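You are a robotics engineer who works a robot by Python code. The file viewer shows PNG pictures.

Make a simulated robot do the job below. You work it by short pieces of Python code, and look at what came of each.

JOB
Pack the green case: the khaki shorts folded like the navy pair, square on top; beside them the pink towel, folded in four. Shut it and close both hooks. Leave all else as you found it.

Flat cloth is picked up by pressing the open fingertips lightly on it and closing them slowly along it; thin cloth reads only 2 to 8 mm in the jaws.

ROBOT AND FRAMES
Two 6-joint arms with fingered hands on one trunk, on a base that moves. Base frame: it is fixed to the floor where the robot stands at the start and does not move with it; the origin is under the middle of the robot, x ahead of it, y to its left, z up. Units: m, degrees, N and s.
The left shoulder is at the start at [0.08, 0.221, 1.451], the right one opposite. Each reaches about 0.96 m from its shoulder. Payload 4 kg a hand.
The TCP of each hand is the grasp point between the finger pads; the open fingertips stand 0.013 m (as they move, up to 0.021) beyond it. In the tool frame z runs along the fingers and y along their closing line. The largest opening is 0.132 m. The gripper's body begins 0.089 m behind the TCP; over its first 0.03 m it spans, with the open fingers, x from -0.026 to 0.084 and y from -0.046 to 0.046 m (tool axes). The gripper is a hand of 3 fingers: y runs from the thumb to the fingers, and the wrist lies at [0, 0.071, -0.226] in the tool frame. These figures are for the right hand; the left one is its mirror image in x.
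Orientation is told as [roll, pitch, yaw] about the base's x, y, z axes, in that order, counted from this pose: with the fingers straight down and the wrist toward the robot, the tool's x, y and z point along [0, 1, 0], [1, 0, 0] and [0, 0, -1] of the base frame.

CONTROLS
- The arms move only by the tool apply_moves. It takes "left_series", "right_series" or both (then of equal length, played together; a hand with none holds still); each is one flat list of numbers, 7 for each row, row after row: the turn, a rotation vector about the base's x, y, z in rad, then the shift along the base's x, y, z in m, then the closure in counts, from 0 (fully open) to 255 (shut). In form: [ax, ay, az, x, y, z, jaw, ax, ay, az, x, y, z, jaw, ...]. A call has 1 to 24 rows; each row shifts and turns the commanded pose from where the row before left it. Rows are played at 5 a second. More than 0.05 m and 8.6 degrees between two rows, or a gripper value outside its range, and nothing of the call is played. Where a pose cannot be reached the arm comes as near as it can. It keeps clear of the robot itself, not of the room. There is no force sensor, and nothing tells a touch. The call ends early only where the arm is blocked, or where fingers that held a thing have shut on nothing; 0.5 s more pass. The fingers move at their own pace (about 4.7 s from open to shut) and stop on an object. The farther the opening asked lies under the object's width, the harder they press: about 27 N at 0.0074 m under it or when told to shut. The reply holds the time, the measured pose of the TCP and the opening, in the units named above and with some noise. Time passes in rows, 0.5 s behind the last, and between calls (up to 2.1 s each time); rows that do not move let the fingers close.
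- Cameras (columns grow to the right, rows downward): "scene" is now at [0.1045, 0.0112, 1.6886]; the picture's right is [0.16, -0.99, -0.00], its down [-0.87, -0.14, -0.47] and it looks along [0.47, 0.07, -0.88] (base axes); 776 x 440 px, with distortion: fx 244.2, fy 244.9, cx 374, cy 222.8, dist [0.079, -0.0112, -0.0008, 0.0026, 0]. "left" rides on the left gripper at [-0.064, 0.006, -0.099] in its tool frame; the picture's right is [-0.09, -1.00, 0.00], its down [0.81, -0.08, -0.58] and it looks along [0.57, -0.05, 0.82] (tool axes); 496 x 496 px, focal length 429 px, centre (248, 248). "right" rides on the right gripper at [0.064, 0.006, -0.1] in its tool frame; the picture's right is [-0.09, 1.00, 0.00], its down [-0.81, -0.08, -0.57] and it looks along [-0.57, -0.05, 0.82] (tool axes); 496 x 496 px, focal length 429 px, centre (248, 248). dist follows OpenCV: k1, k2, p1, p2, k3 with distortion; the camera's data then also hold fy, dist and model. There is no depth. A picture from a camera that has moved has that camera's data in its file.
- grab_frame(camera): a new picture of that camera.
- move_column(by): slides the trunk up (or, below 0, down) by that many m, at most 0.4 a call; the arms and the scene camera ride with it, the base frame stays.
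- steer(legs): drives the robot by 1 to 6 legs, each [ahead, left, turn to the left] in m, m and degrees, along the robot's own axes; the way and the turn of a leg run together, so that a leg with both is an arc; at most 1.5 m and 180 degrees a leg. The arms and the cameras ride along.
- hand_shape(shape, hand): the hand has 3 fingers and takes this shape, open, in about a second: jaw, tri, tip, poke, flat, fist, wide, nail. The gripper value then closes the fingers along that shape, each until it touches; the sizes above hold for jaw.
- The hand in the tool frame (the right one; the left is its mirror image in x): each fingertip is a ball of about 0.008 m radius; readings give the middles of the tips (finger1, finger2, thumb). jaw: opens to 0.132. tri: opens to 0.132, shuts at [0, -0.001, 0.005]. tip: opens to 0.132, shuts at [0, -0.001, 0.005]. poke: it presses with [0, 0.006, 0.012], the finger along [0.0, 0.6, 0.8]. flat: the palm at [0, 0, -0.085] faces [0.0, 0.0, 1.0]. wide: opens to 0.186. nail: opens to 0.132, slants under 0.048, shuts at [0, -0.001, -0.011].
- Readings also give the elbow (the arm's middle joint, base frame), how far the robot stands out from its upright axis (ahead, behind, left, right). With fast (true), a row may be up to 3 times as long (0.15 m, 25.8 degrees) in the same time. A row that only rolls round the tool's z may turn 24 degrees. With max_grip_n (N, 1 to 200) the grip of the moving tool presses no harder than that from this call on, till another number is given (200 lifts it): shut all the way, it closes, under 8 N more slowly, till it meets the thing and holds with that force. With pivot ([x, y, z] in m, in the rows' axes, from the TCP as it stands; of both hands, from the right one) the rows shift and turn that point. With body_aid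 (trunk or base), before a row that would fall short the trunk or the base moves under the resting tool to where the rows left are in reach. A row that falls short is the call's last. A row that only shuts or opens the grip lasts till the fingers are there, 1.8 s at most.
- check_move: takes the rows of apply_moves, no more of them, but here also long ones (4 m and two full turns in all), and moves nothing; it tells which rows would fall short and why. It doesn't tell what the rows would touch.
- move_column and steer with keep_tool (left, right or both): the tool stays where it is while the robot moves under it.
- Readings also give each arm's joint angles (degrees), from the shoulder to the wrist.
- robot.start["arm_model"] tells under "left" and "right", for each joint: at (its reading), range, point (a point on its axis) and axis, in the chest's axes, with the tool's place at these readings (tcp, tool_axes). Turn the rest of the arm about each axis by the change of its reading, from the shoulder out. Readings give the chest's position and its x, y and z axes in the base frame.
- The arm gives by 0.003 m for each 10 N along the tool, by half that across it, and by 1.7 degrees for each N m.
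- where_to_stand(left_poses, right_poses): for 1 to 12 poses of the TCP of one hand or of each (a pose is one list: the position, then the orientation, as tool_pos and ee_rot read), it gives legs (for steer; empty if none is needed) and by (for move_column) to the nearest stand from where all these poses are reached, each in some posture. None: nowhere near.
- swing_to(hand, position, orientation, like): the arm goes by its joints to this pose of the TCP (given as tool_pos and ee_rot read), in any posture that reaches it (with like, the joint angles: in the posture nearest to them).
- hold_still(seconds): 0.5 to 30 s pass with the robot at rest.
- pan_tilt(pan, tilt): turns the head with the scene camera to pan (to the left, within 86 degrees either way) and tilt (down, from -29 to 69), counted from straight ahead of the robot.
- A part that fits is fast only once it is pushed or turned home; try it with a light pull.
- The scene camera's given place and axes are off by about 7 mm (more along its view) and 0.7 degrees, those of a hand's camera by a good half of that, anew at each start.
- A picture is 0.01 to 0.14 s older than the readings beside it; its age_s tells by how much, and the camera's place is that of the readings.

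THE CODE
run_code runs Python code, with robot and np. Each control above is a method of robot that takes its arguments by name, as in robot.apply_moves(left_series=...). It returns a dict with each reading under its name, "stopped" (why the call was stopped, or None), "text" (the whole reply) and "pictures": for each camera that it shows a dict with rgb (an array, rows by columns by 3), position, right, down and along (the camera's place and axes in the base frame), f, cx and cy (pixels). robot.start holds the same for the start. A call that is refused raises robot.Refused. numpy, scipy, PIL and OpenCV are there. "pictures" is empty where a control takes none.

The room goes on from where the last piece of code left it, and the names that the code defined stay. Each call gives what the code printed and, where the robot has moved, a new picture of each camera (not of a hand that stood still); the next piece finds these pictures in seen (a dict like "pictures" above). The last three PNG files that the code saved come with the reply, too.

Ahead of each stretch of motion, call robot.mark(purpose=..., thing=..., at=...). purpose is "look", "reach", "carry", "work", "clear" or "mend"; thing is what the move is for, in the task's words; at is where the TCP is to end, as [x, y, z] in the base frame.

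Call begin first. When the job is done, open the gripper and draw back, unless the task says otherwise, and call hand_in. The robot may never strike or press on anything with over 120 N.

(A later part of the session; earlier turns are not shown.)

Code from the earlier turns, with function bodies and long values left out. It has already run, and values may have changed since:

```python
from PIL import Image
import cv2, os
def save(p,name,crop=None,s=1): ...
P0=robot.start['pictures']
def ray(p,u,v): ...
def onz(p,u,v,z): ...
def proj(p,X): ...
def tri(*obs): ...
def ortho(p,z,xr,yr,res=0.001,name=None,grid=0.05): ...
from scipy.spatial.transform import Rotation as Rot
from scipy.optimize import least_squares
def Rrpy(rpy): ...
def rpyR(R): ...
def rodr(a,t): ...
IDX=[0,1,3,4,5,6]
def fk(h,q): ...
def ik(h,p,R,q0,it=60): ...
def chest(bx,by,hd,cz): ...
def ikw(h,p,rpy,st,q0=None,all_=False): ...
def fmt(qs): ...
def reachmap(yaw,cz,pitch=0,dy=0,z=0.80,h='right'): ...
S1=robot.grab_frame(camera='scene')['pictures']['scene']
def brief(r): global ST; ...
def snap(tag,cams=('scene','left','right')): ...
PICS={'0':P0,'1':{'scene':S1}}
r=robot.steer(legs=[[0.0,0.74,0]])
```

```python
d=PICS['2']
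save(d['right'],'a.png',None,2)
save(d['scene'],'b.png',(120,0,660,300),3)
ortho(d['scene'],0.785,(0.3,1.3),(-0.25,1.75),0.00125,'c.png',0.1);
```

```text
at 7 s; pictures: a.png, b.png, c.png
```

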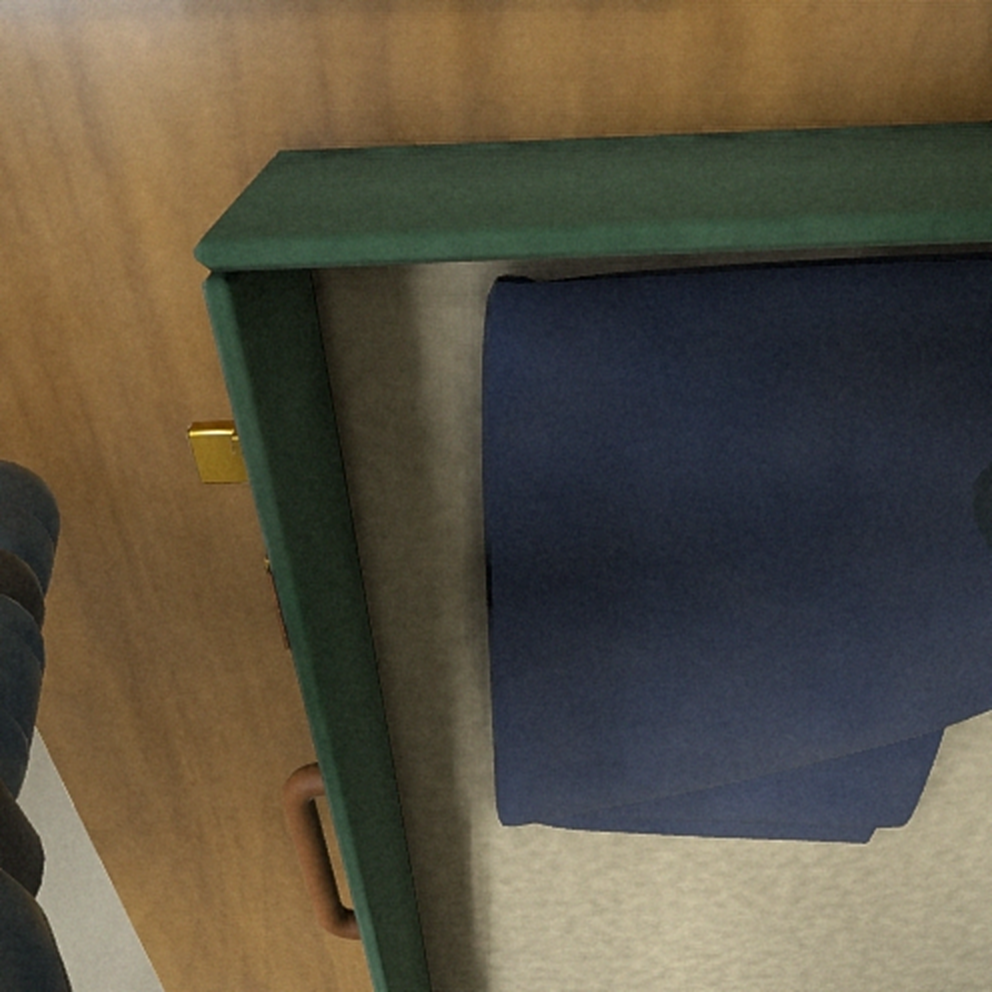

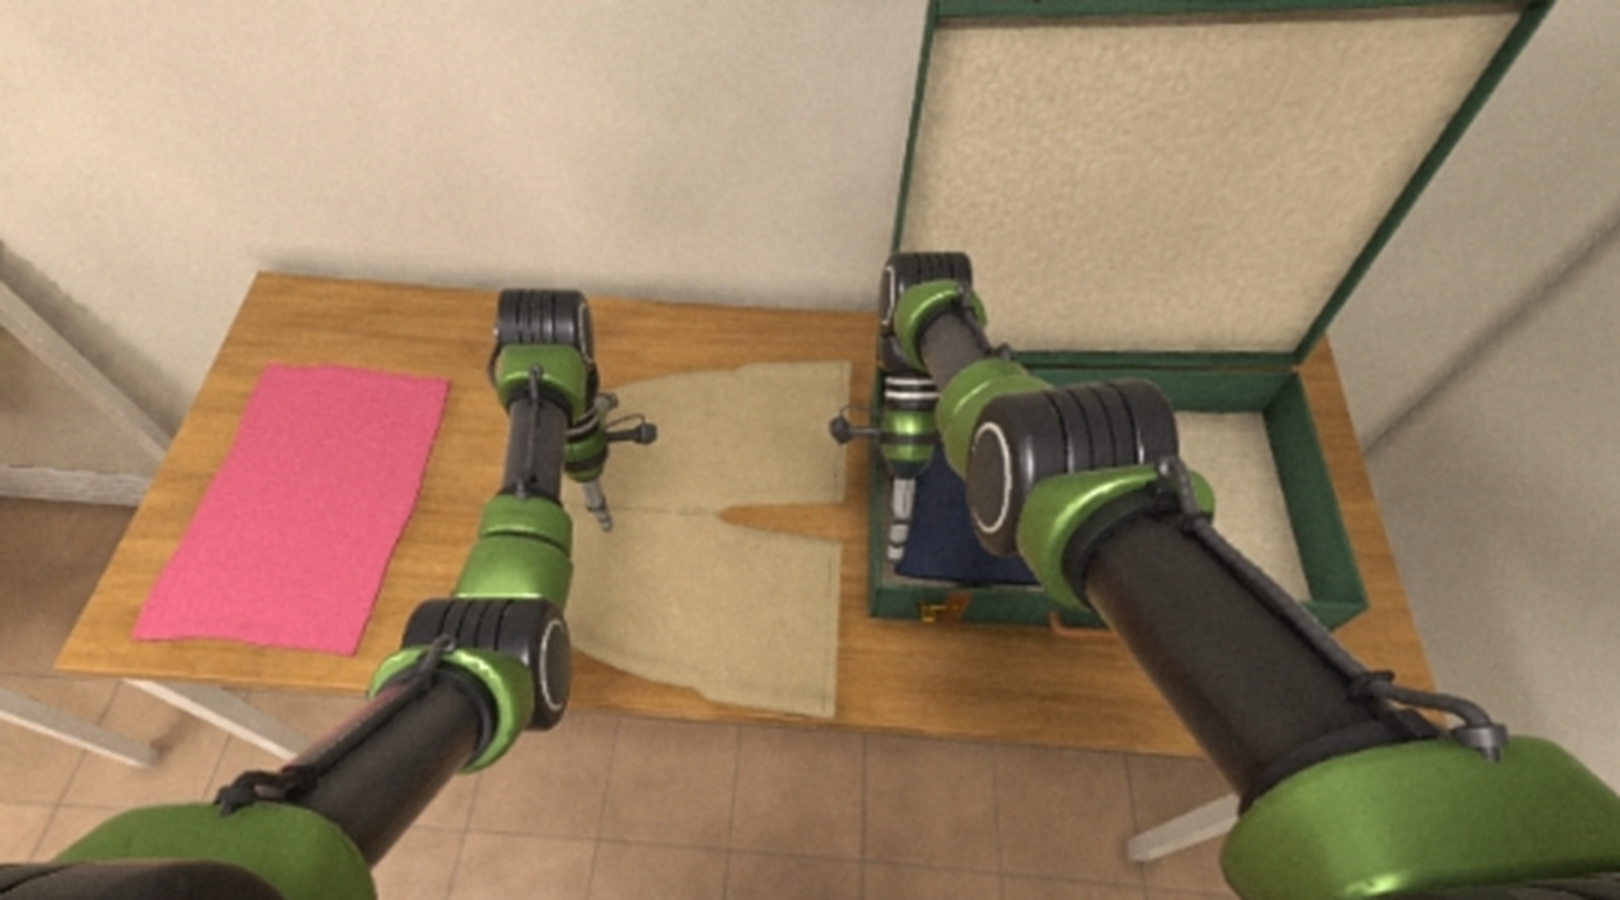

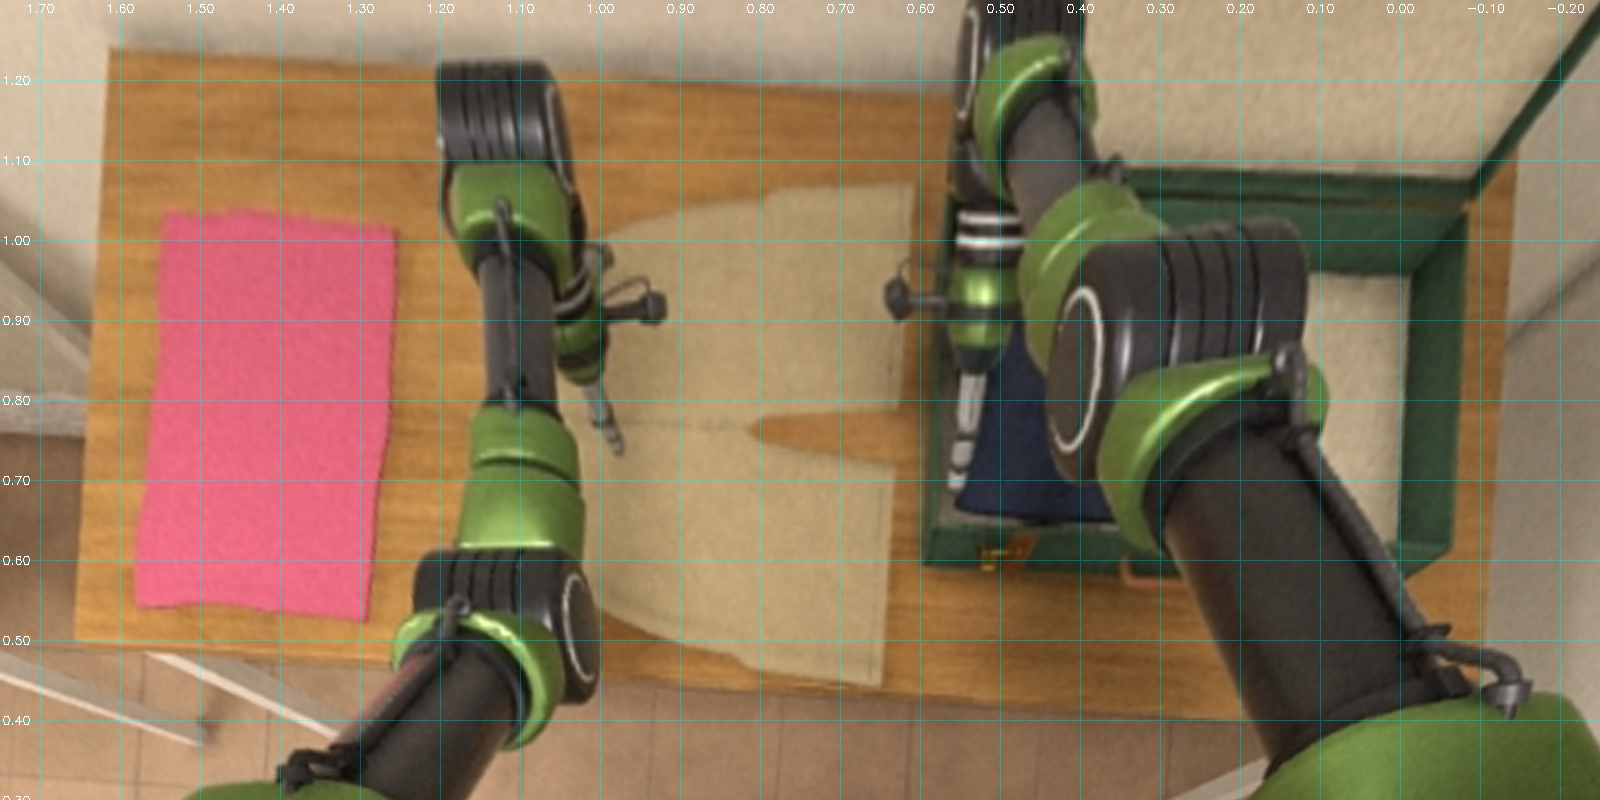

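```python
robot.mark(purpose='reach',thing='khaki shorts',at=[1.01,1.06,0.937])
r=robot.steer(legs=[[0.275,0.162,-4.0]])
brief(r)
d=snap('3')
ortho(d['scene'],0.77,(0.3,1.3),(-0.25,1.75),0.00125,'c.png',0.1);
```

```text
t 10.4 stopped None base [0.2726, 0.8971, -3.2] chest [0.277, 0.894, 1.4512]
  left [1.0095, 1.077, 0.9363] [0.0, -28.5, -2.9] w 0.1319 q [0.0, 36.5, 0.0, 59.6, 0.0, -107.4, 0.0]
  right [0.9324, 0.7214, 0.9354] [0.0, 0.1, -3.0] w 0.1319 q [-7.2, 59.0, 0.0, 15.8, 5.1, -114.3, 7.6]
at 10 s; pictures: scene, right, left, c.png
```

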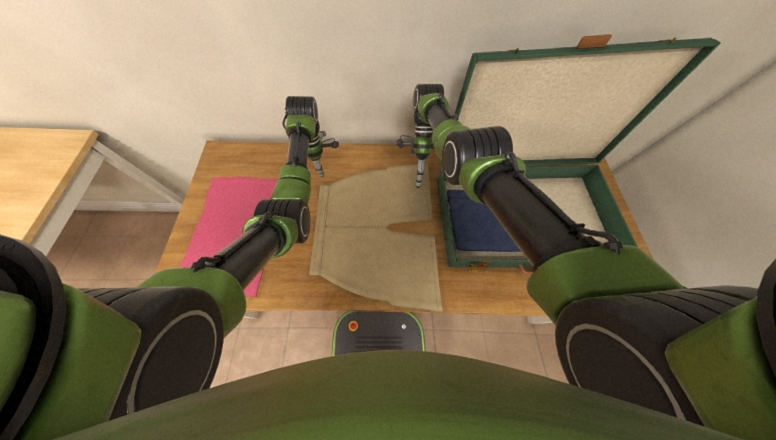

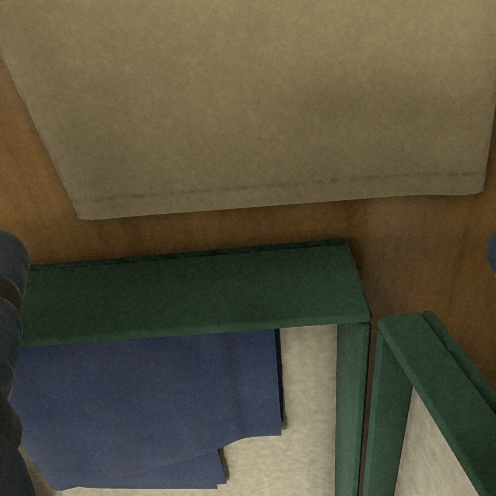

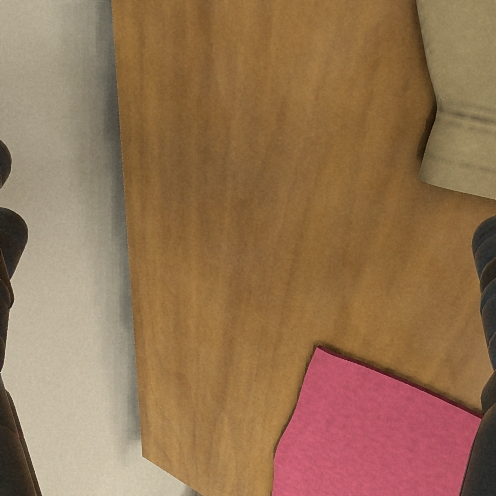

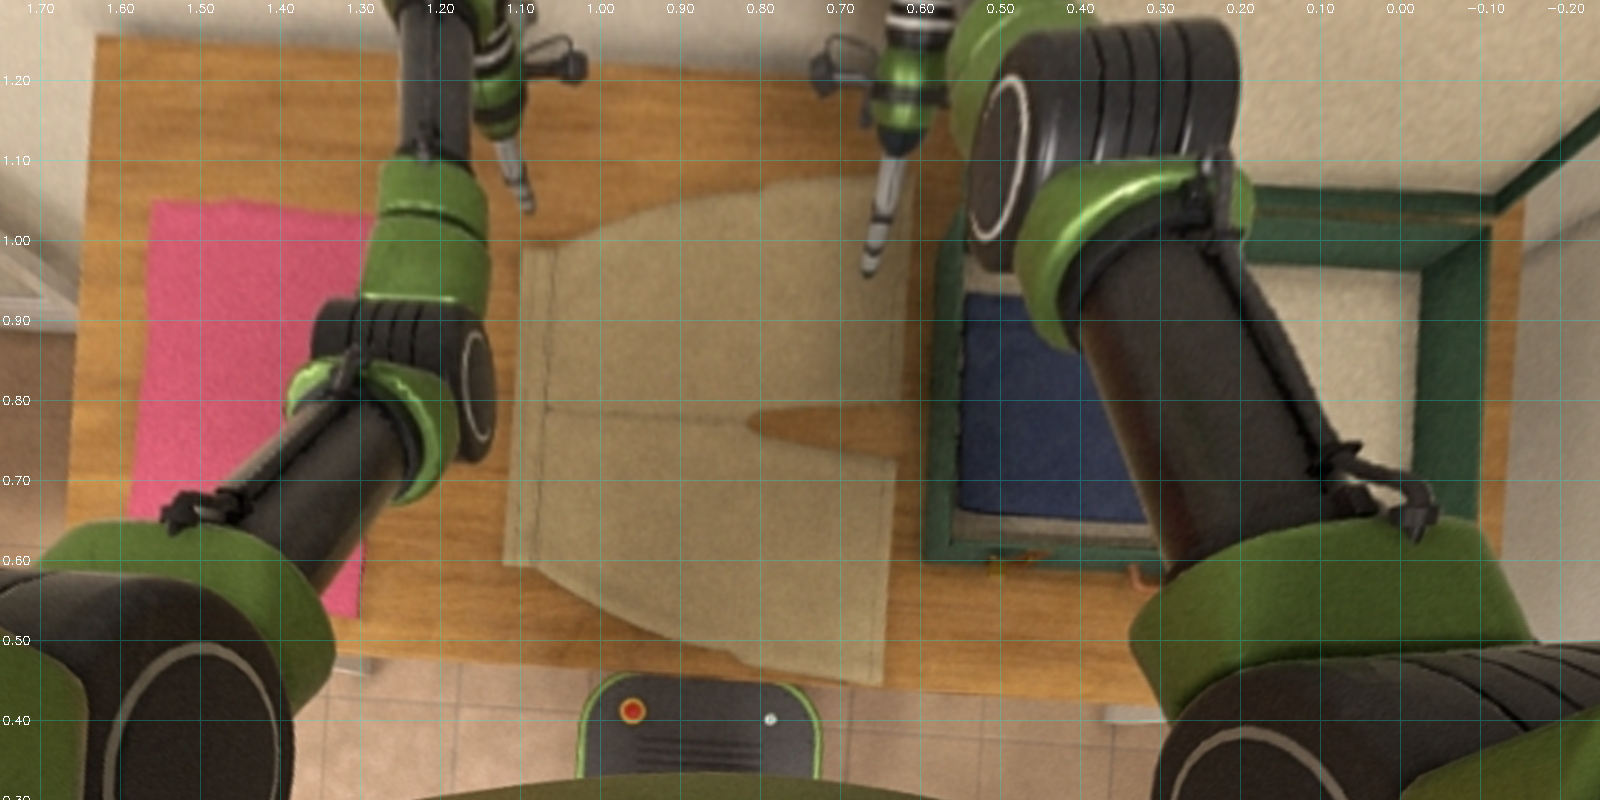

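```python
d=PICS['3']
save(d['scene'],'a.png',(140,20,740,340),2.6667)
save(d['right'],'b.png',None,2)
save(d['left'],'c.png',None,2)
```

```text
at 10 s; pictures: a.png, b.png, c.png
```

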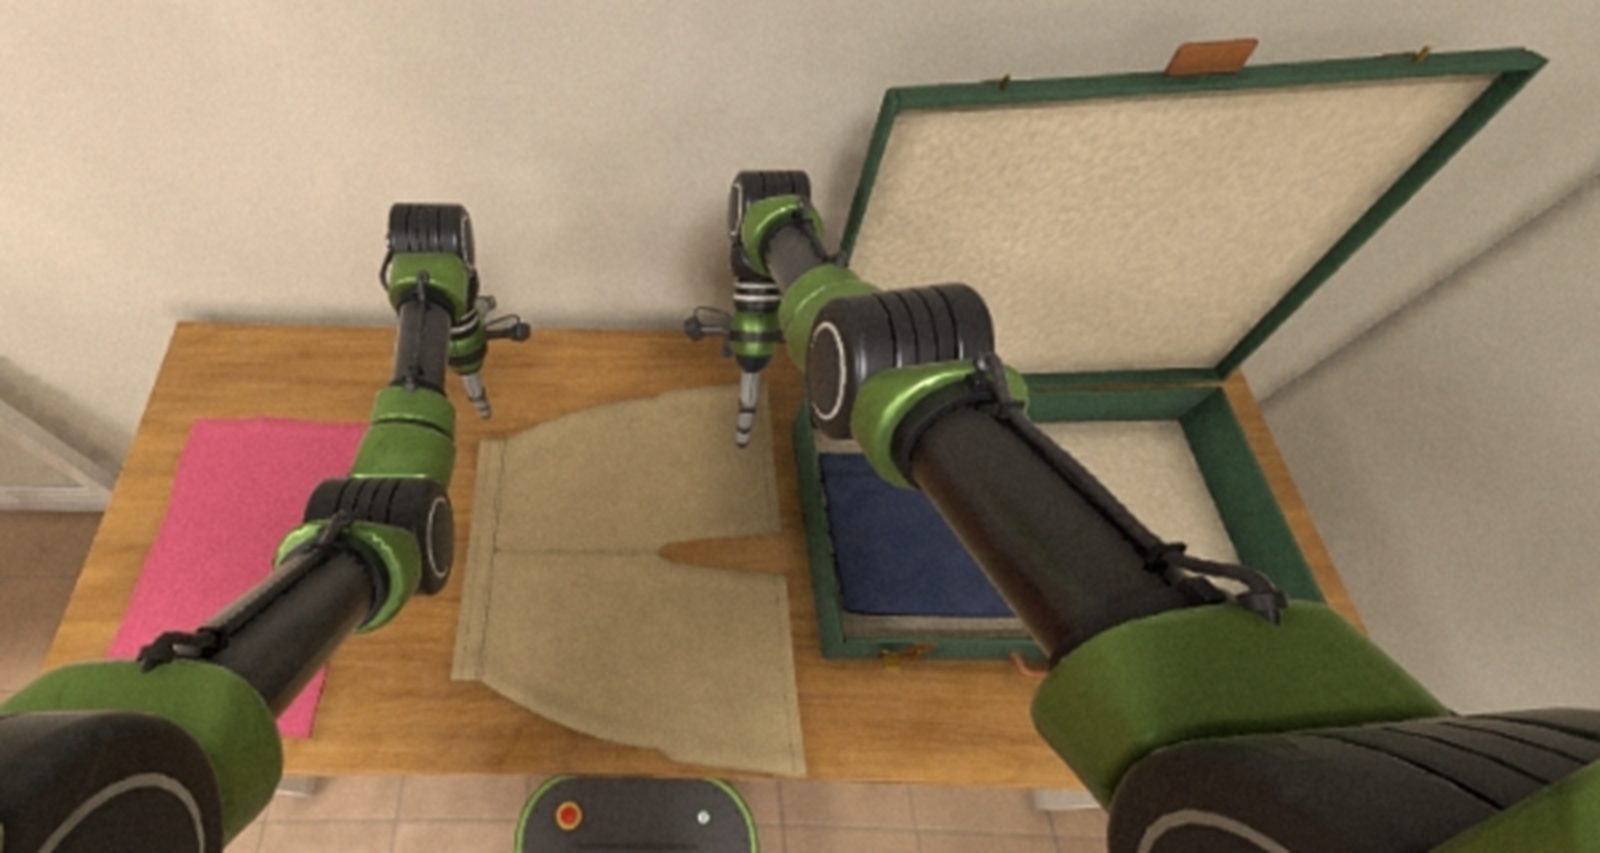

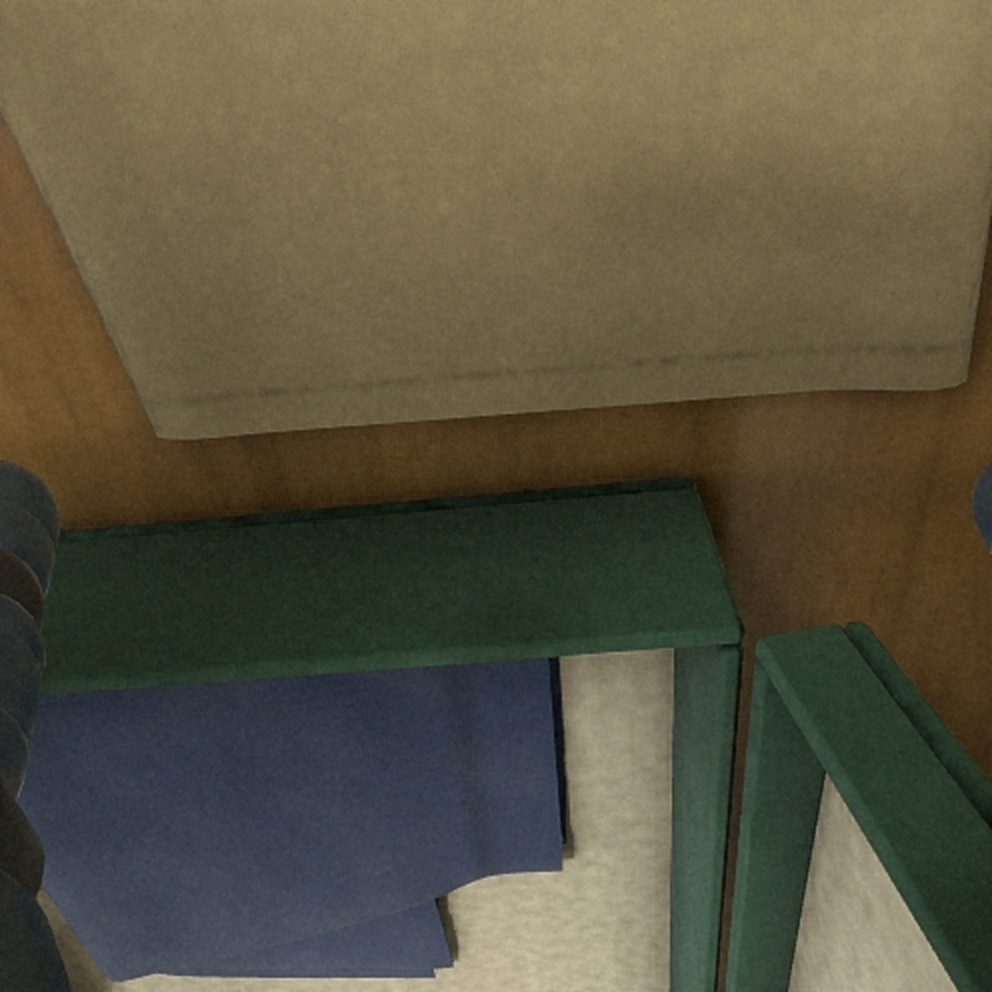

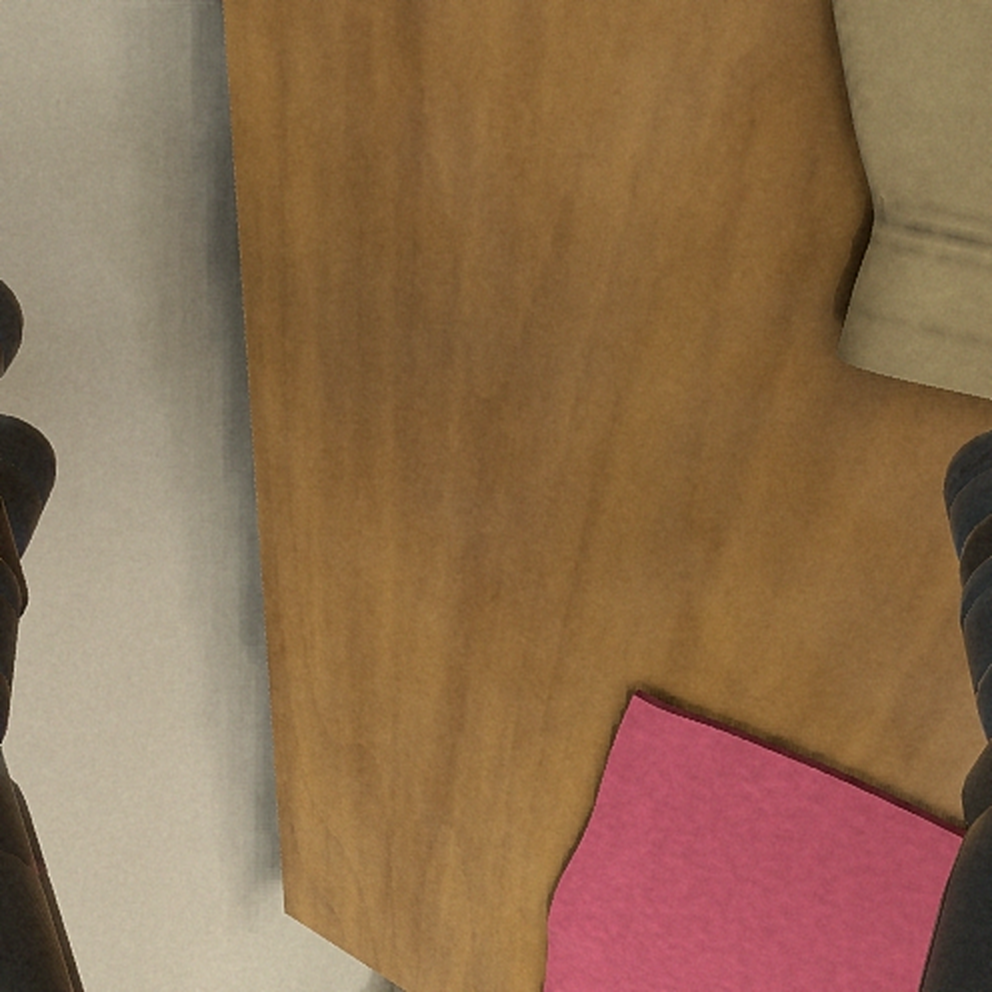

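```python
def s0(u,v): return ('0','scene',u/3,v/3)
def s2(u,v): return ('2','scene',120+u/3,v/3)
def s3(u,v): return ('3','scene',140+u/2.6667,20+v/2.6667)
def h2(t,c,u,v): return (t,c,u/2,v/2)
OBS={
 'tabFL':[s0(371,243),s2(259,271),s3(178,322),h2('3','left',285,912)],
 'tabNL':[s0(2,560),s2(55,667)],
 'twFR':[s0(494,353),s2(449,379),h2('3','left',635,694)],
 'twNR':[s0(273,586),s2(355,653),s3(310,737),('2','left',72,299)],
 'twNL':[s0(82,545),s2(134,637),('2','left',85,427)],
 'twFL':[s0(331,324),s2(268,365),s3(195,420)],
 'hemNO':[s0(704,701),s2(835,716),s3(805,776)],
 'hemNI':[s2(842,544),s3(785,575)],
 'hemFI':[s2(845,500),s3(779,533),h2('3','right',160,437)],
 'hemFO':[s2(851,361),h2('3','right',967,383)],
 'crotch':[s0(686,505),s2(719,515),s3(658,552)],
 'wN':[s0(428,566),s3(452,679),('2','left',76,195)],
 'wF':[s0(572,380),s3(481,440),h2('3','left',838,360)],
 'wC':[s0(537,472),s3(495,551),('2','left',263,232)],
 'cNLb':[s2(869,616),s3(824,658),h2('2','right',280,151)],
 'cNLt':[s0(760,583),h2('2','right',194,252)],
 'cFLt':[s0(863,388),h2('0','left',120,797),h2('3','right',741,630)],
 'cFRt':[s0(1229,440),s2(1296,372),s3(1222,387)],
 'cFRin':[s2(1262,413),s3(1178,420)],
 'nWout':[h2('0','left',277,462),h2('3','right',563,870)],
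 'nHem1':[h2('0','left',475,267),h2('3','right',433,977),h2('2','right',868,843)],
 'nHem2':[h2('0','left',433,309),h2('3','right',453,966),h2('2','right',908,825)],
 'nWin':[s0(884,447),h2('0','left',275,728),s3(819,454)],
 'nFL':[s0(819,575),h2('0','left',703,987),h2('2','right',497,279),s3(845,612)],
 'lidTL':[s0(767,61),s3(888,92)],
 'lidTR':[s0(1285,118),s3(1547,61)],
 'tabTL':[s0(991,53),s3(1181,44)],
 'tabTR':[s0(1052,57),s3(1258,39)],
 'pinL':[s0(858,54),s3(1007,76)],
 'pinR':[s0(1189,92),s3(1428,48)],
}
CAL={c:np.zeros(6) for c in ('scene','left','right')}
def corr(p,c,cal=None):
    e=(CAL if cal is None else cal)[c]
    R=np.stack([p['right'],p['down'],p['along']],1).astype(float)
    u,_,vt=np.linalg.svd(R);R=u@vt
    q=dict(p);q['position']=np.array(p['position'])+R@e[3:]
    R=R@Rot.from_rotvec(e[:3]).as_matrix()
    q['right'],q['down'],q['along']=R.T
    return q
def pic(t,c): return corr(PICS[t][c],c)
PLANE={'tabFL':0,'tabNL':0,'hemNO':0.003,'hemNI':0.003,'hemFI':0.003,'hemFO':0.003,'crotch':0.003,'wN':0.003,'wF':0.003,'wC':0.004,'twFR':0.004,'twNR':0.004,'twNL':0.004,'twFL':0.004}
def BA(verbose=True):
    global CAL,PT,ZT
    names=list(OBS);X0=[tri(*[(PICS[t][c],u,v) for t,c,u,v in OBS[n]])[0] for n in names]
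    def un(x): return {c:x[6*i:6*i+6] for i,c in enumerate(('scene','left','right'))},x[18],x[19:].reshape(-1,3)
    def f(x):
        cal,zt,X=un(x);res=[];cache={}
        for n,P in zip(names,X):
            for t,c,u,v in OBS[n]:
                if (t,c) not in cache: cache[t,c]=corr(PICS[t][c],c,cal)
                res+=list((proj(cache[t,c],P)[0]-(u,v))/(0.5 if c=='scene' else 1.2))
            if n in PLANE: res.append((P[2]-zt-PLANE[n])/0.0015)
        for c in cal:
            k=1 if c=='scene' else 0.55
            res+=list(cal[c][:3]/np.radians(0.45*k))+list(cal[c][3:]/(np.array([0.004,0.004,0.006])*k))
        return np.array(res)
    x=np.r_[np.zeros(18),0.775,np.ravel(X0)]
    s=least_squares(f,x,loss='soft_l1',x_scale=0.01)
    CAL,ZT,X=un(s.x);PT=dict(zip(names,X))
    cov=np.linalg.inv(s.jac.T@s.jac)
    print('ZT',ZT,'+-',cov[18,18]**.5,'cost',s.cost)
    for c in CAL: print(c,np.degrees(CAL[c][:3]),CAL[c][3:]*1000)
    if verbose:
      for n in names: print(n,PT[n],[round(float(np.linalg.norm(proj(pic(t,c),PT[n])[0]-(u,v))),1) for t,c,u,v in OBS[n]])
BA()
```

```text
ZT 0.7684886712042642 +- 0.003746468791044101 cost 1373.5829000373765
scene [-0.219 -0.412 -0.005] [-16.365  -4.76    0.918]
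left [-1.438  1.201  0.217] [-10.862  -2.205  -1.55 ]
right [ 0.179 -0.058 -0.   ] [-3.425 -1.714  0.575]
tabFL [1.255 1.654 0.769] [0.6, 0.5, 0.2, 5.9]
tabNL [0.511 1.701 0.768] [0.6, 1.0]
twFR [1.023 1.287 0.773] [0.5, 0.4, 0.8]
twNR [0.553 1.347 0.734] [7.4, 0.7, 4.9, 421.4]
twNL [0.561 1.628 0.762] [1.5, 1.2, 324.9]
twFL [1.044 1.581 0.773] [0.7, 0.6, 0.6]
hemNO [0.449 0.669 0.771] [0.3, 0.3, 0.9]
hemNI [0.725 0.652 0.771] [0.6, 0.4]
hemFI [0.796 0.648 0.772] [0.8, 0.9, 0.3]
hemFO [1.076 0.629 0.772] [0.5, 0.2]
crotch [0.771 0.838 0.771] [0.5, 0.4, 0.5]
wN [0.983 1.16  0.772] [74.6, 88.1, 28.3]
wF [0.985 1.12  0.775] [1.8, 0.8, 0.3]
wC [0.786 1.088 0.772] [0.9, 0.3, 0.8]
cNLb [0.599 0.617 0.773] [0.1, 0.3, 0.2]
cNLt [0.597 0.615 0.853] [0.6, 0.3]
cFLt [0.983 0.602 0.851] [1.3, 1.0, 0.2]
cFRt [0.959 0.007 0.853] [0.5, 0.5, 0.3]
cFRin [0.957 0.008 0.774] [0.2, 0.2]
nWout [0.911 0.379 0.784] [0.6, 0.6]
nHem1 [0.823 0.266 0.778] [0.7, 0.8, 0.3]
nHem2 [0.838 0.284 0.781] [0.3, 0.3, 0.3]
nWin [0.924 0.572 0.785] [1.7, 0.6, 0.2]
nFL [0.659 0.582 0.793] [1.3, 2.0, 0.8, 0.6]
lidTL [1.071 0.603 1.237] [2.7, 0.6]
lidTR [1.033 0.004 1.239] [0.1, 0.1]
tabTL [1.07  0.335 1.261] [0.4, 0.3]
tabTR [1.068 0.266 1.261] [0.3, 0.2]
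pinL [1.067 0.491 1.248] [0.0, 0.0]
pinR [1.05  0.111 1.249] [0.1, 0.1]
at 10 s; pictures: none, as the robot has not moved
```

```python
OBS['twNR']=OBS['twNR'][:3];OBS['twNL']=OBS['twNL'][:2];OBS['wN']=OBS['wN'][:2]
OBS['twFR'].append(('2','left',73,299));OBS['twFL'].append(('2','left',85,427));OBS['wF'].append(('2','left',76,195))
BA()
```

```text
ZT 0.7660883098100348 +- 0.0030015105688275256 cost 38.14443314337898
scene [-0.223 -0.564 -0.153] [-7.468 -2.272  3.416]
left [-0.117  0.049 -0.153] [-1.419  0.49  -0.854]
right [ 0.108 -0.284  0.092] [-1.073  0.347  6.196]
tabFL [1.255 1.651 0.766] [0.1, 0.2, 0.2, 0.5]
tabNL [0.505 1.694 0.766] [0.5, 0.7]
twFR [1.023 1.282 0.769] [0.4, 0.4, 0.4, 1.9]
twNR [0.526 1.316 0.77 ] [0.2, 0.5, 0.2]
twNL [0.547 1.608 0.77 ] [0.2, 0.2]
twFL [1.042 1.576 0.77 ] [1.4, 0.4, 0.3, 1.4]
hemNO [0.447 0.663 0.769] [0.2, 0.4, 0.7]
hemNI [0.723 0.647 0.769] [0.7, 0.4]
hemFI [0.796 0.643 0.769] [0.6, 0.8, 0.1]
hemFO [1.076 0.624 0.77 ] [0.4, 0.3]
crotch [0.769 0.832 0.769] [0.6, 0.3, 0.5]
wN [0.592 1.135 0.77 ] [0.3, 0.2]
wF [0.983 1.116 0.773] [1.4, 1.2, 0.6, 2.8]
wC [0.785 1.082 0.77 ] [0.5, 0.1, 0.5]
cNLb [0.6   0.611 0.767] [0.2, 0.3, 0.2]
cNLt [0.597 0.609 0.848] [0.3, 0.2]
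cFLt [0.983 0.596 0.847] [0.9, 1.0, 0.3]
cFRt [0.96  0.002 0.849] [0.5, 0.6, 0.3]
cFRin [0.957 0.004 0.772] [0.1, 0.1]
nWout [0.911 0.374 0.782] [0.2, 0.2]
nHem1 [0.822 0.262 0.775] [0.1, 0.4, 0.1]
nHem2 [0.837 0.28  0.778] [0.8, 0.5, 0.5]
nWin [0.925 0.565 0.781] [1.0, 0.5, 0.4]
nFL [0.66  0.574 0.785] [0.5, 0.3, 0.2, 0.5]
lidTL [1.069 0.598 1.235] [2.7, 0.6]
lidTR [ 1.034 -0.001  1.235] [0.2, 0.2]
tabTL [1.069 0.33  1.258] [0.4, 0.2]
tabTR [1.067 0.261 1.258] [0.3, 0.2]
pinL [1.066 0.486 1.245] [0.0, 0.0]
pinR [1.05  0.106 1.245] [0.1, 0.1]
at 10 s; pictures: none, as the robot has not moved
```

```python
a=ortho(pic('0','left'),0.782,(0.62,0.96),(0.22,0.62),0.0005,None,0)
b=ortho(pic('3','right'),0.782,(0.62,0.96),(0.22,0.62),0.0005,None,0)
def enh(a,lo,hi):
    g=cv2.GaussianBlur(a.astype(np.float32).mean(2),(0,0),1.5)
    return np.clip((g-lo)/(hi-lo)*255,0,255).astype(np.uint8)
Image.fromarray(np.hstack([enh(a,45,95),enh(b,40,90)])).save('a.png')
a=ortho(pic('2','left'),0.77,(0.7,1.1),(0.8,1.2),0.0005,None,0)
b=ortho(pic('3','right'),0.77,(0.7,1.1),(0.55,0.95),0.0005,None,0)
Image.fromarray(np.hstack([a,b])).save('b.png')
```

```text
at 10 s; pictures: a.png, b.png
```

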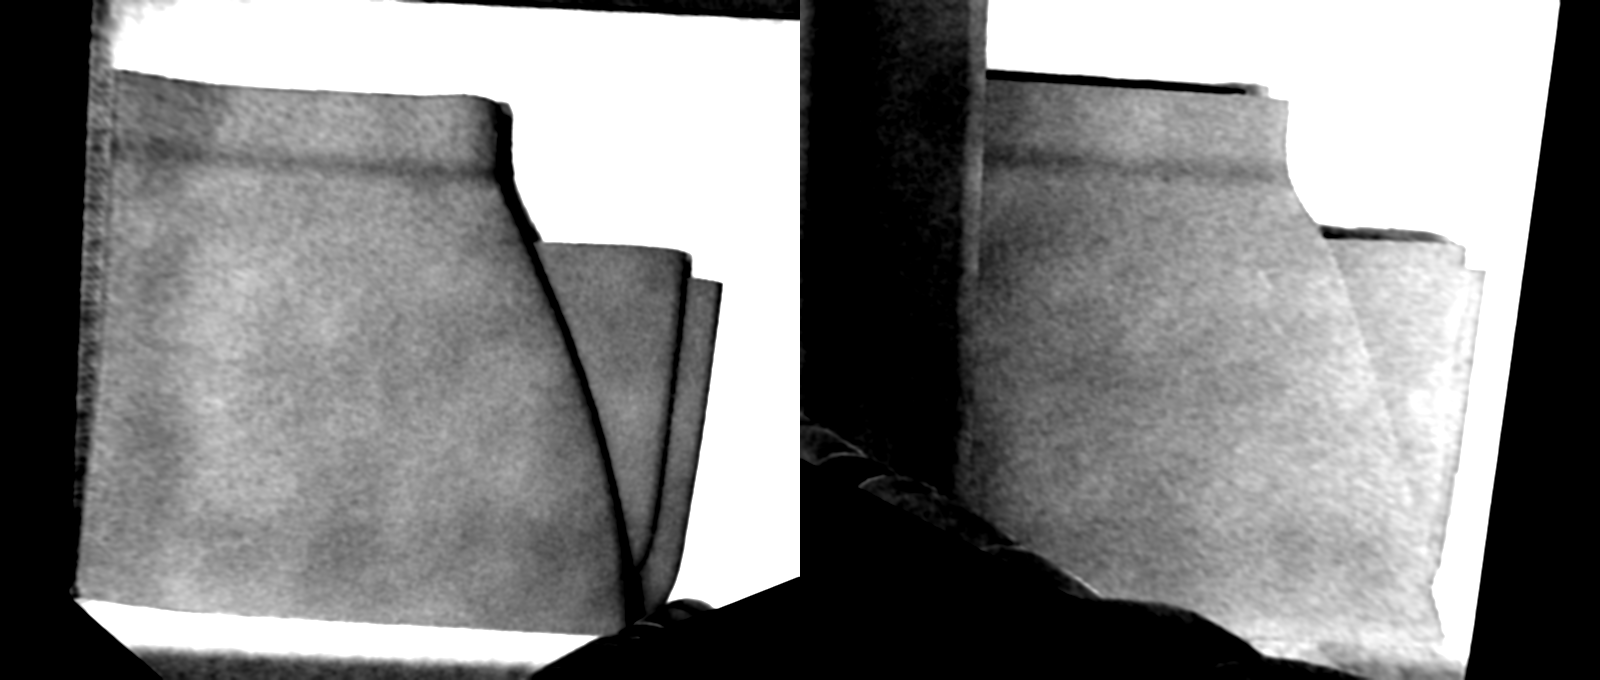

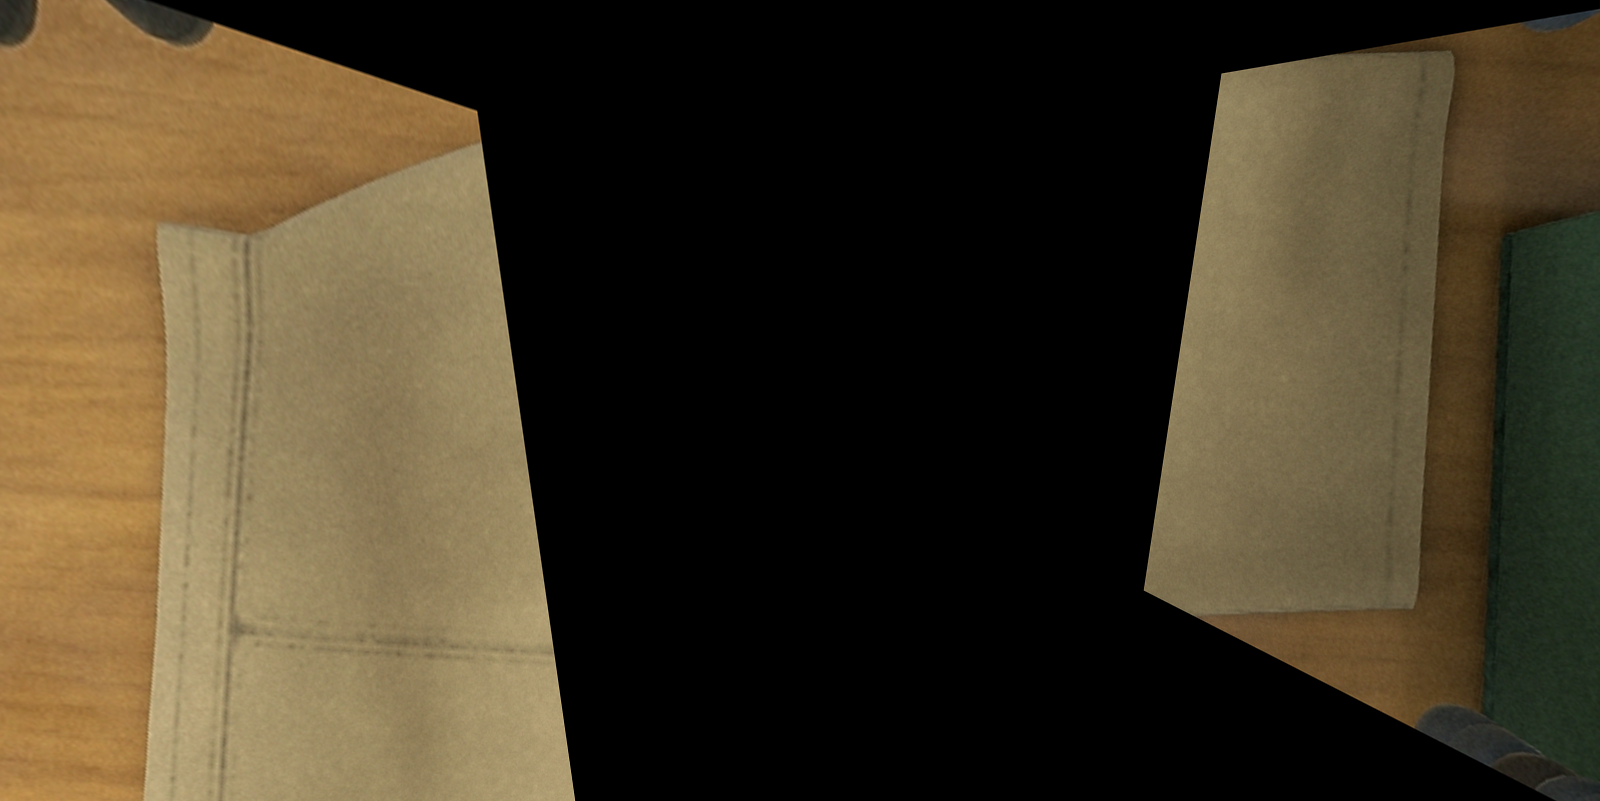

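```python
def RR(yaw,pitch=0,hd=-3.2):
    # yaw about the fingers, then fingers tilted forward (pitch<0) about the robot's left axis
    return Rot.from_euler('z',hd,degrees=True).as_matrix()@Rot.from_euler('y',pitch,degrees=True).as_matrix()@Rrpy([0,0,yaw])
def show(h,p,R,st):
    qs=[q for q in ikw(h,p,R,st) if abs(q[4])<100]
    return [[int(round(a)) for a in q[IDX]] for q in qs]
for cz in (1.34,1.30,1.26,1.22):
    st=(0.2726,0.897,-3.2,cz)
    print(cz,'R',show('right',(1.042,0.668,0.787),RR(120),st),show('right',(1.042,0.668,0.787),RR(128),st),'L',show('left',(0.945,1.08,0.787),RR(-135),st))
    for bx in (0.2726,0.15,0.05):
        st=(bx,0.897,-3.2,cz)
        print('    ',bx,[ (pt,show('right',(0.50,0.70,0.79),RR(165,pt),st)) for pt in (0,-20,-40)],[ (pt,show('left',(0.64,1.10,0.79),RR(-165,pt),st)) for pt in (0,-40)])
```

```text
1.34 R [] [] L [[-5, 24, 73, -31, -72, -126]]
     0.2726 [(0, [[-33, -45, 136, -32, -65, -126]]), (-20, [[-76, -52, 132, -60, -83, -76]]), (-40, [])] [(0, [[-4, -27, 128, -14, -63, -159]]), (-40, [[-12, -46, 120, 79, 21, 115]])]
     0.15 [(0, [[-17, -25, 127, -21, -68, -146]]), (-20, [[-25, -37, 127, -44, -46, -120]]), (-40, [[-38, -42, 119, -87, -47, -72], [-38, -42, 119, 93, 47, 108]])] [(0, [[-2, -8, 113, -11, -67, -163]]), (-40, [[-3, -28, 112, -64, -13, -104]])]
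     0.05 [(0, [[-12, -9, 115, -18, -70, -152]]), (-20, [[-16, -21, 118, -33, -46, -135]]), (-40, [[-21, -28, 113, -78, -31, -88]])] [(0, [[0, 7, 97, -11, -65, -163]]), (-40, [[-1, -13, 101, -46, -14, -123]])]
1.3 R [] [[-8, 57, 20, -39, -61, -106]] L [[-5, 24, 79, -31, -77, -130]]
     0.2726 [(0, [[-33, -46, 143, -30, -71, -129]]), (-20, [[-76, -54, 139, -60, -85, -81]]), (-40, [])] [(0, [[-4, -26, 135, -13, -70, -160]]), (-40, [[-12, -48, 128, -87, -21, -79], [-12, -48, 128, 93, 21, 100]])]
     0.15 [(0, [[-17, -24, 133, -20, -75, -149]]), (-20, [[-25, -37, 134, -40, -51, -126]]), (-40, [[-38, -44, 127, -82, -47, -80], [-38, -44, 127, 98, 47, 100]])] [(0, [[-2, -6, 119, -11, -74, -164]]), (-40, [[-3, -28, 120, -45, -17, -124]])]
     0.05 [(0, [[-12, -8, 120, -18, -76, -154]]), (-20, [[-16, -20, 125, -30, -52, -140]]), (-40, [[-21, -29, 120, -68, -32, -99]])] [(0, [[0, 8, 102, -10, -72, -165]]), (-40, [[-1, -13, 109, -32, -19, -138]])]
1.26 R [[-8, 56, 30, -39, -73, -104]] [[-8, 52, 37, -36, -70, -113]] L [[-5, 25, 84, -30, -82, -133]]
     0.2726 [(0, []), (-20, [[-76, -55, 146, -59, -88, -86]]), (-40, [])] [(0, [[-4, -24, 140, -13, -78, -162]]), (-40, [[-12, -50, 135, -73, -22, -94]])]
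     0.15 [(0, [[-17, -22, 139, -20, -82, -152]]), (-20, [[-25, -36, 140, -37, -56, -131]]), (-40, [[-38, -45, 134, -77, -48, -88]])] [(0, [[-2, -4, 124, -11, -81, -165]]), (-40, [[-3, -29, 126, -33, -22, -136]])]
     0.05 [(0, [[-12, -6, 125, -17, -83, -156]]), (-20, [[-16, -19, 130, -28, -58, -144]]), (-40, [[-21, -30, 127, -59, -35, -110]])] [(0, [[0, 10, 107, -10, -78, -166]]), (-40, [[-1, -13, 115, -24, -25, -146]])]
1.22 R [[-8, 54, 40, -37, -79, -109]] [[-8, 51, 45, -35, -76, -118]] L [[-5, 27, 88, -30, -88, -136]]
     0.2726 [(0, []), (-20, []), (-40, [])] [(0, [[-4, -21, 145, -12, -86, -164]]), (-40, [[-12, -51, 142, -60, -25, -108]])]
     0.15 [(0, [[-17, -19, 144, -20, -90, -155]]), (-20, [[-25, -35, 146, -35, -63, -136]]), (-40, [[-38, -46, 141, -72, -50, -96]])] [(0, [[-2, -1, 128, -11, -88, -167]]), (-40, [[-3, -28, 133, -26, -28, -145]])]
     0.05 [(0, [[-12, -3, 130, -17, -90, -158]]), (-20, [[-16, -17, 136, -26, -65, -148]]), (-40, [[-21, -29, 133, -52, -39, -119]])] [(0, [[0, 13, 111, -10, -84, -167]]), (-40, [[-1, -12, 121, -20, -32, -151]])]
at 10 s; pictures: none, as the robot has not moved
```

```python
from scipy.spatial.transform import Slerp
CMD={};JAW={'left':0,'right':0}
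def sync():
    for h in ('left','right'):
        CMD[h]=(np.array(ST[h+'_tool_pos'],float),Rrpy(ST[h+'_ee_rot']))
sync()
def stand(): 
    b=ST['robot x, y, heading'];return (b[0],b[1],b[2],ST['chest position'][2])
def seg(h,wps,ns,ease=False):
    # wps: list of (pos,R,jaw); ns rows per segment -> list of poses
    p0,Ra=CMD[h];j0=JAW[h];out=[]
    for (p,R,j),n in zip(wps,ns):
        p=p0 if p is None else np.array(p,float);R=Ra if R is None else R;j=j0 if j is None else j
        rv=Rot.from_matrix(R@Ra.T).as_rotvec()
        for i in range(1,n+1):
            s=i/n
            out.append((p0+(p-p0)*s,Rot.from_rotvec(rv*s).as_matrix()@Ra,j0+(j-j0)*s if not isinstance(j,tuple) else j[0]))
        p0,Ra,j0=p,R,(j[0] if isinstance(j,tuple) else j)
    return out
def rows(h,poses,start=None):
    p0,Ra=CMD[h] if start is None else start;out=[]
    for p,R,j in poses:
        rv=Rot.from_matrix(R@Ra.T).as_rotvec();dp=p-p0
        assert np.linalg.norm(dp)<=0.05 and np.degrees(np.linalg.norm(rv))<=8.6,(np.linalg.norm(dp),np.degrees(np.linalg.norm(rv)))
        out+=[float(a) for a in rv]+[float(a) for a in dp]+[int(round(j))];p0,Ra=p,R
    return out
def sim(h,poses,st=None,q=None,every=3):
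    q=np.array(ST[h+'_joint angles']) if q is None else q;st=st or stand();c,Rc=chest(*st)
    for i,(p,R,j) in enumerate(poses):
        q,e=ikw(h,p,R,st,q)
        if i%every==0 or e>1e-3 or i==len(poses)-1:
            pts=fk(h,q)[2]@Rc.T+c
            print(h[0],i,p,np.round(q[IDX]).astype(int),'FAIL %.3f'%e if e>1e-3 else '','elb',pts[2].round(2),'wr',pts[4].round(2))
    return q
def chk(L=None,R=None):
    kw={}
    if L: kw['left_series']=rows('left',L)
    if R: kw['right_series']=rows('right',R)
    print(robot.check_move(**kw)['text'])
def go(L=None,R=None,**kw):
    n=len(L or R)
    for a in range(0,n,24):
        k=dict(kw)
        if L: k['left_series']=rows('left',L[a:a+24])
        if R: k['right_series']=rows('right',R[a:a+24])
        r=robot.apply_moves(**k)
        for h,P in (('left',L),('right',R)):
            if P: p,Rm,j=P[a:a+24][-1];CMD[h]=(p,Rm);JAW[h]=int(round(j))
        if r['stopped']:
            brief(r);print(r['text']);sync();return r
    brief(r)
    for h,P in (('left',L),('right',R)):
        if P: print('  err',h,((np.array(r[h+'_tool_pos'])-CMD[h][0])*1000).round(1),'mm',np.degrees(Rot.from_matrix(Rrpy(r[h+'_ee_rot'])@CMD[h][1].T).as_rotvec()).round(1),'tips',r[h+'_fingertips'])
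    return r
Lp=seg('left',[((0.945,1.08,1.04),RR(-135),(158,))],[18])
Rp=seg('right',[((0.96,0.715,0.99),RR(40),(158,)),((1.025,0.69,1.04),RR(120),(158,))],[6,12])
sim('left',Lp);sim('right',Rp,every=2);chk(Lp,Rp)
```

```text
l 0 [1.006 1.077 0.942] [   0   36   61   -3 -109   -7]  elb [0.62 1.1  1.17] wr [0.96 1.08 1.17]
l 3 [0.995 1.078 0.959] [  -1   36   65  -14 -112  -31]  elb [0.62 1.09 1.17] wr [0.96 1.07 1.19]
l 6 [0.984 1.078 0.977] [  -2   35   69  -24 -110  -56]  elb [0.61 1.09 1.16] wr [0.95 1.06 1.21]
l 9 [0.974 1.079 0.994] [  -3   33   75  -31 -106  -79]  elb [0.61 1.09 1.16] wr [0.94 1.05 1.23]
l 12 [0.963 1.079 1.011] [  -4   32   80  -34 -100 -101]  elb [0.6  1.08 1.15] wr [0.92 1.04 1.24]
l 15 [0.952 1.08  1.028] [  -5   30   86  -33  -94 -123]  elb [0.58 1.08 1.14] wr [0.91 1.03 1.26]
l 17 [0.945 1.08  1.04 ] [  -5   28   90  -30  -90 -137]  elb [0.58 1.08 1.14] wr [0.89 1.03 1.27]
r 0 [0.937 0.72  0.945] [  -8   62   12    1 -114    1] FAIL 0.001 elb [0.69 0.7  1.3 ] wr [1.01 0.72 1.17]
r 1 [0.942 0.719 0.954] [  -8   62   12   -4 -114   -5] FAIL 0.001 elb [0.69 0.7  1.31] wr [1.01 0.73 1.18]
r 2 [0.946 0.718 0.963] [  -9   63   12   -8 -114  -12] FAIL 0.001 elb [0.69 0.71 1.31] wr [1.01 0.74 1.19]
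r 4 [0.955 0.716 0.981] [ -10   68    6  -16 -110  -24]  elb [0.7  0.71 1.34] wr [1.02 0.75 1.21]
r 5 [0.96  0.715 0.99 ] [ -10   71    2  -19 -107  -29] FAIL 0.013 elb [0.71 0.72 1.36] wr [1.02 0.76 1.22]
r 6 [0.965 0.713 0.994] [ -11   72    2  -23 -104  -35] FAIL 0.026 elb [0.71 0.72 1.37] wr [1.02 0.76 1.24]
r 7 [0.971 0.711 0.998] [ -11   74    2  -26 -100  -40] FAIL 0.066 elb [0.71 0.72 1.38] wr [1.03 0.77 1.26]
r 8 [0.976 0.709 1.002] [ -13   68   25 -122 -112  164] FAIL 0.774 elb [0.7  0.74 1.34] wr [1.04 0.8  1.32]
r 9 [0.982 0.707 1.007] [ -6  78   6 -41 -90 172] FAIL 0.662 elb [0.72 0.69 1.41] wr [1.05 0.71 1.33]
r 10 [0.987 0.705 1.011] [  -7   63   33  -42 -103  172] FAIL 0.665 elb [0.69 0.7  1.31] wr [1.04 0.72 1.31]
r 11 [0.992 0.702 1.015] [ -8  74  12 -42 -94 172] FAIL 0.604 elb [0.71 0.7  1.38] wr [1.05 0.73 1.32]
r 12 [0.998 0.7   1.019] [-10  69  25 -46 -94 172] FAIL 0.636 elb [0.7  0.71 1.35] wr [1.05 0.75 1.33]
r 13 [1.003 0.698 1.023] [-10  71  25 -45 -90 172] FAIL 0.610 elb [0.71 0.72 1.36] wr [1.05 0.76 1.36]
r 14 [1.009 0.696 1.028] [ -9  66  25 -40 -87 172] FAIL 0.573 elb [0.7  0.71 1.33] wr [1.04 0.75 1.3 ]
r 15 [1.014 0.694 1.032] [-10  67  25 -40 -83 172] FAIL 0.547 elb [0.7  0.71 1.34] wr [1.04 0.75 1.31]
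r 16 [1.02  0.692 1.036] [-10  77   2 -41 -70 172] FAIL 0.491 elb [0.72 0.71 1.4 ] wr [1.04 0.75 1.3 ]
r 17 [1.025 0.69  1.04 ] [-10  71  15 -39 -73 172] FAIL 0.446 elb [0.71 0.71 1.36] wr [1.04 0.75 1.3 ]
every row is in reach
left fingertips at the last pose, as now bent (base frame): [[0.879, 1.04, 1.037], [0.895, 1.022, 1.037], [0.999, 1.13, 1.038]]
right fingertips at the last pose, as now bent (base frame): [[0.976, 0.75, 1.038], [0.997, 0.76, 1.038], [1.054, 0.622, 1.039]]
at 10 s; pictures: scene
```

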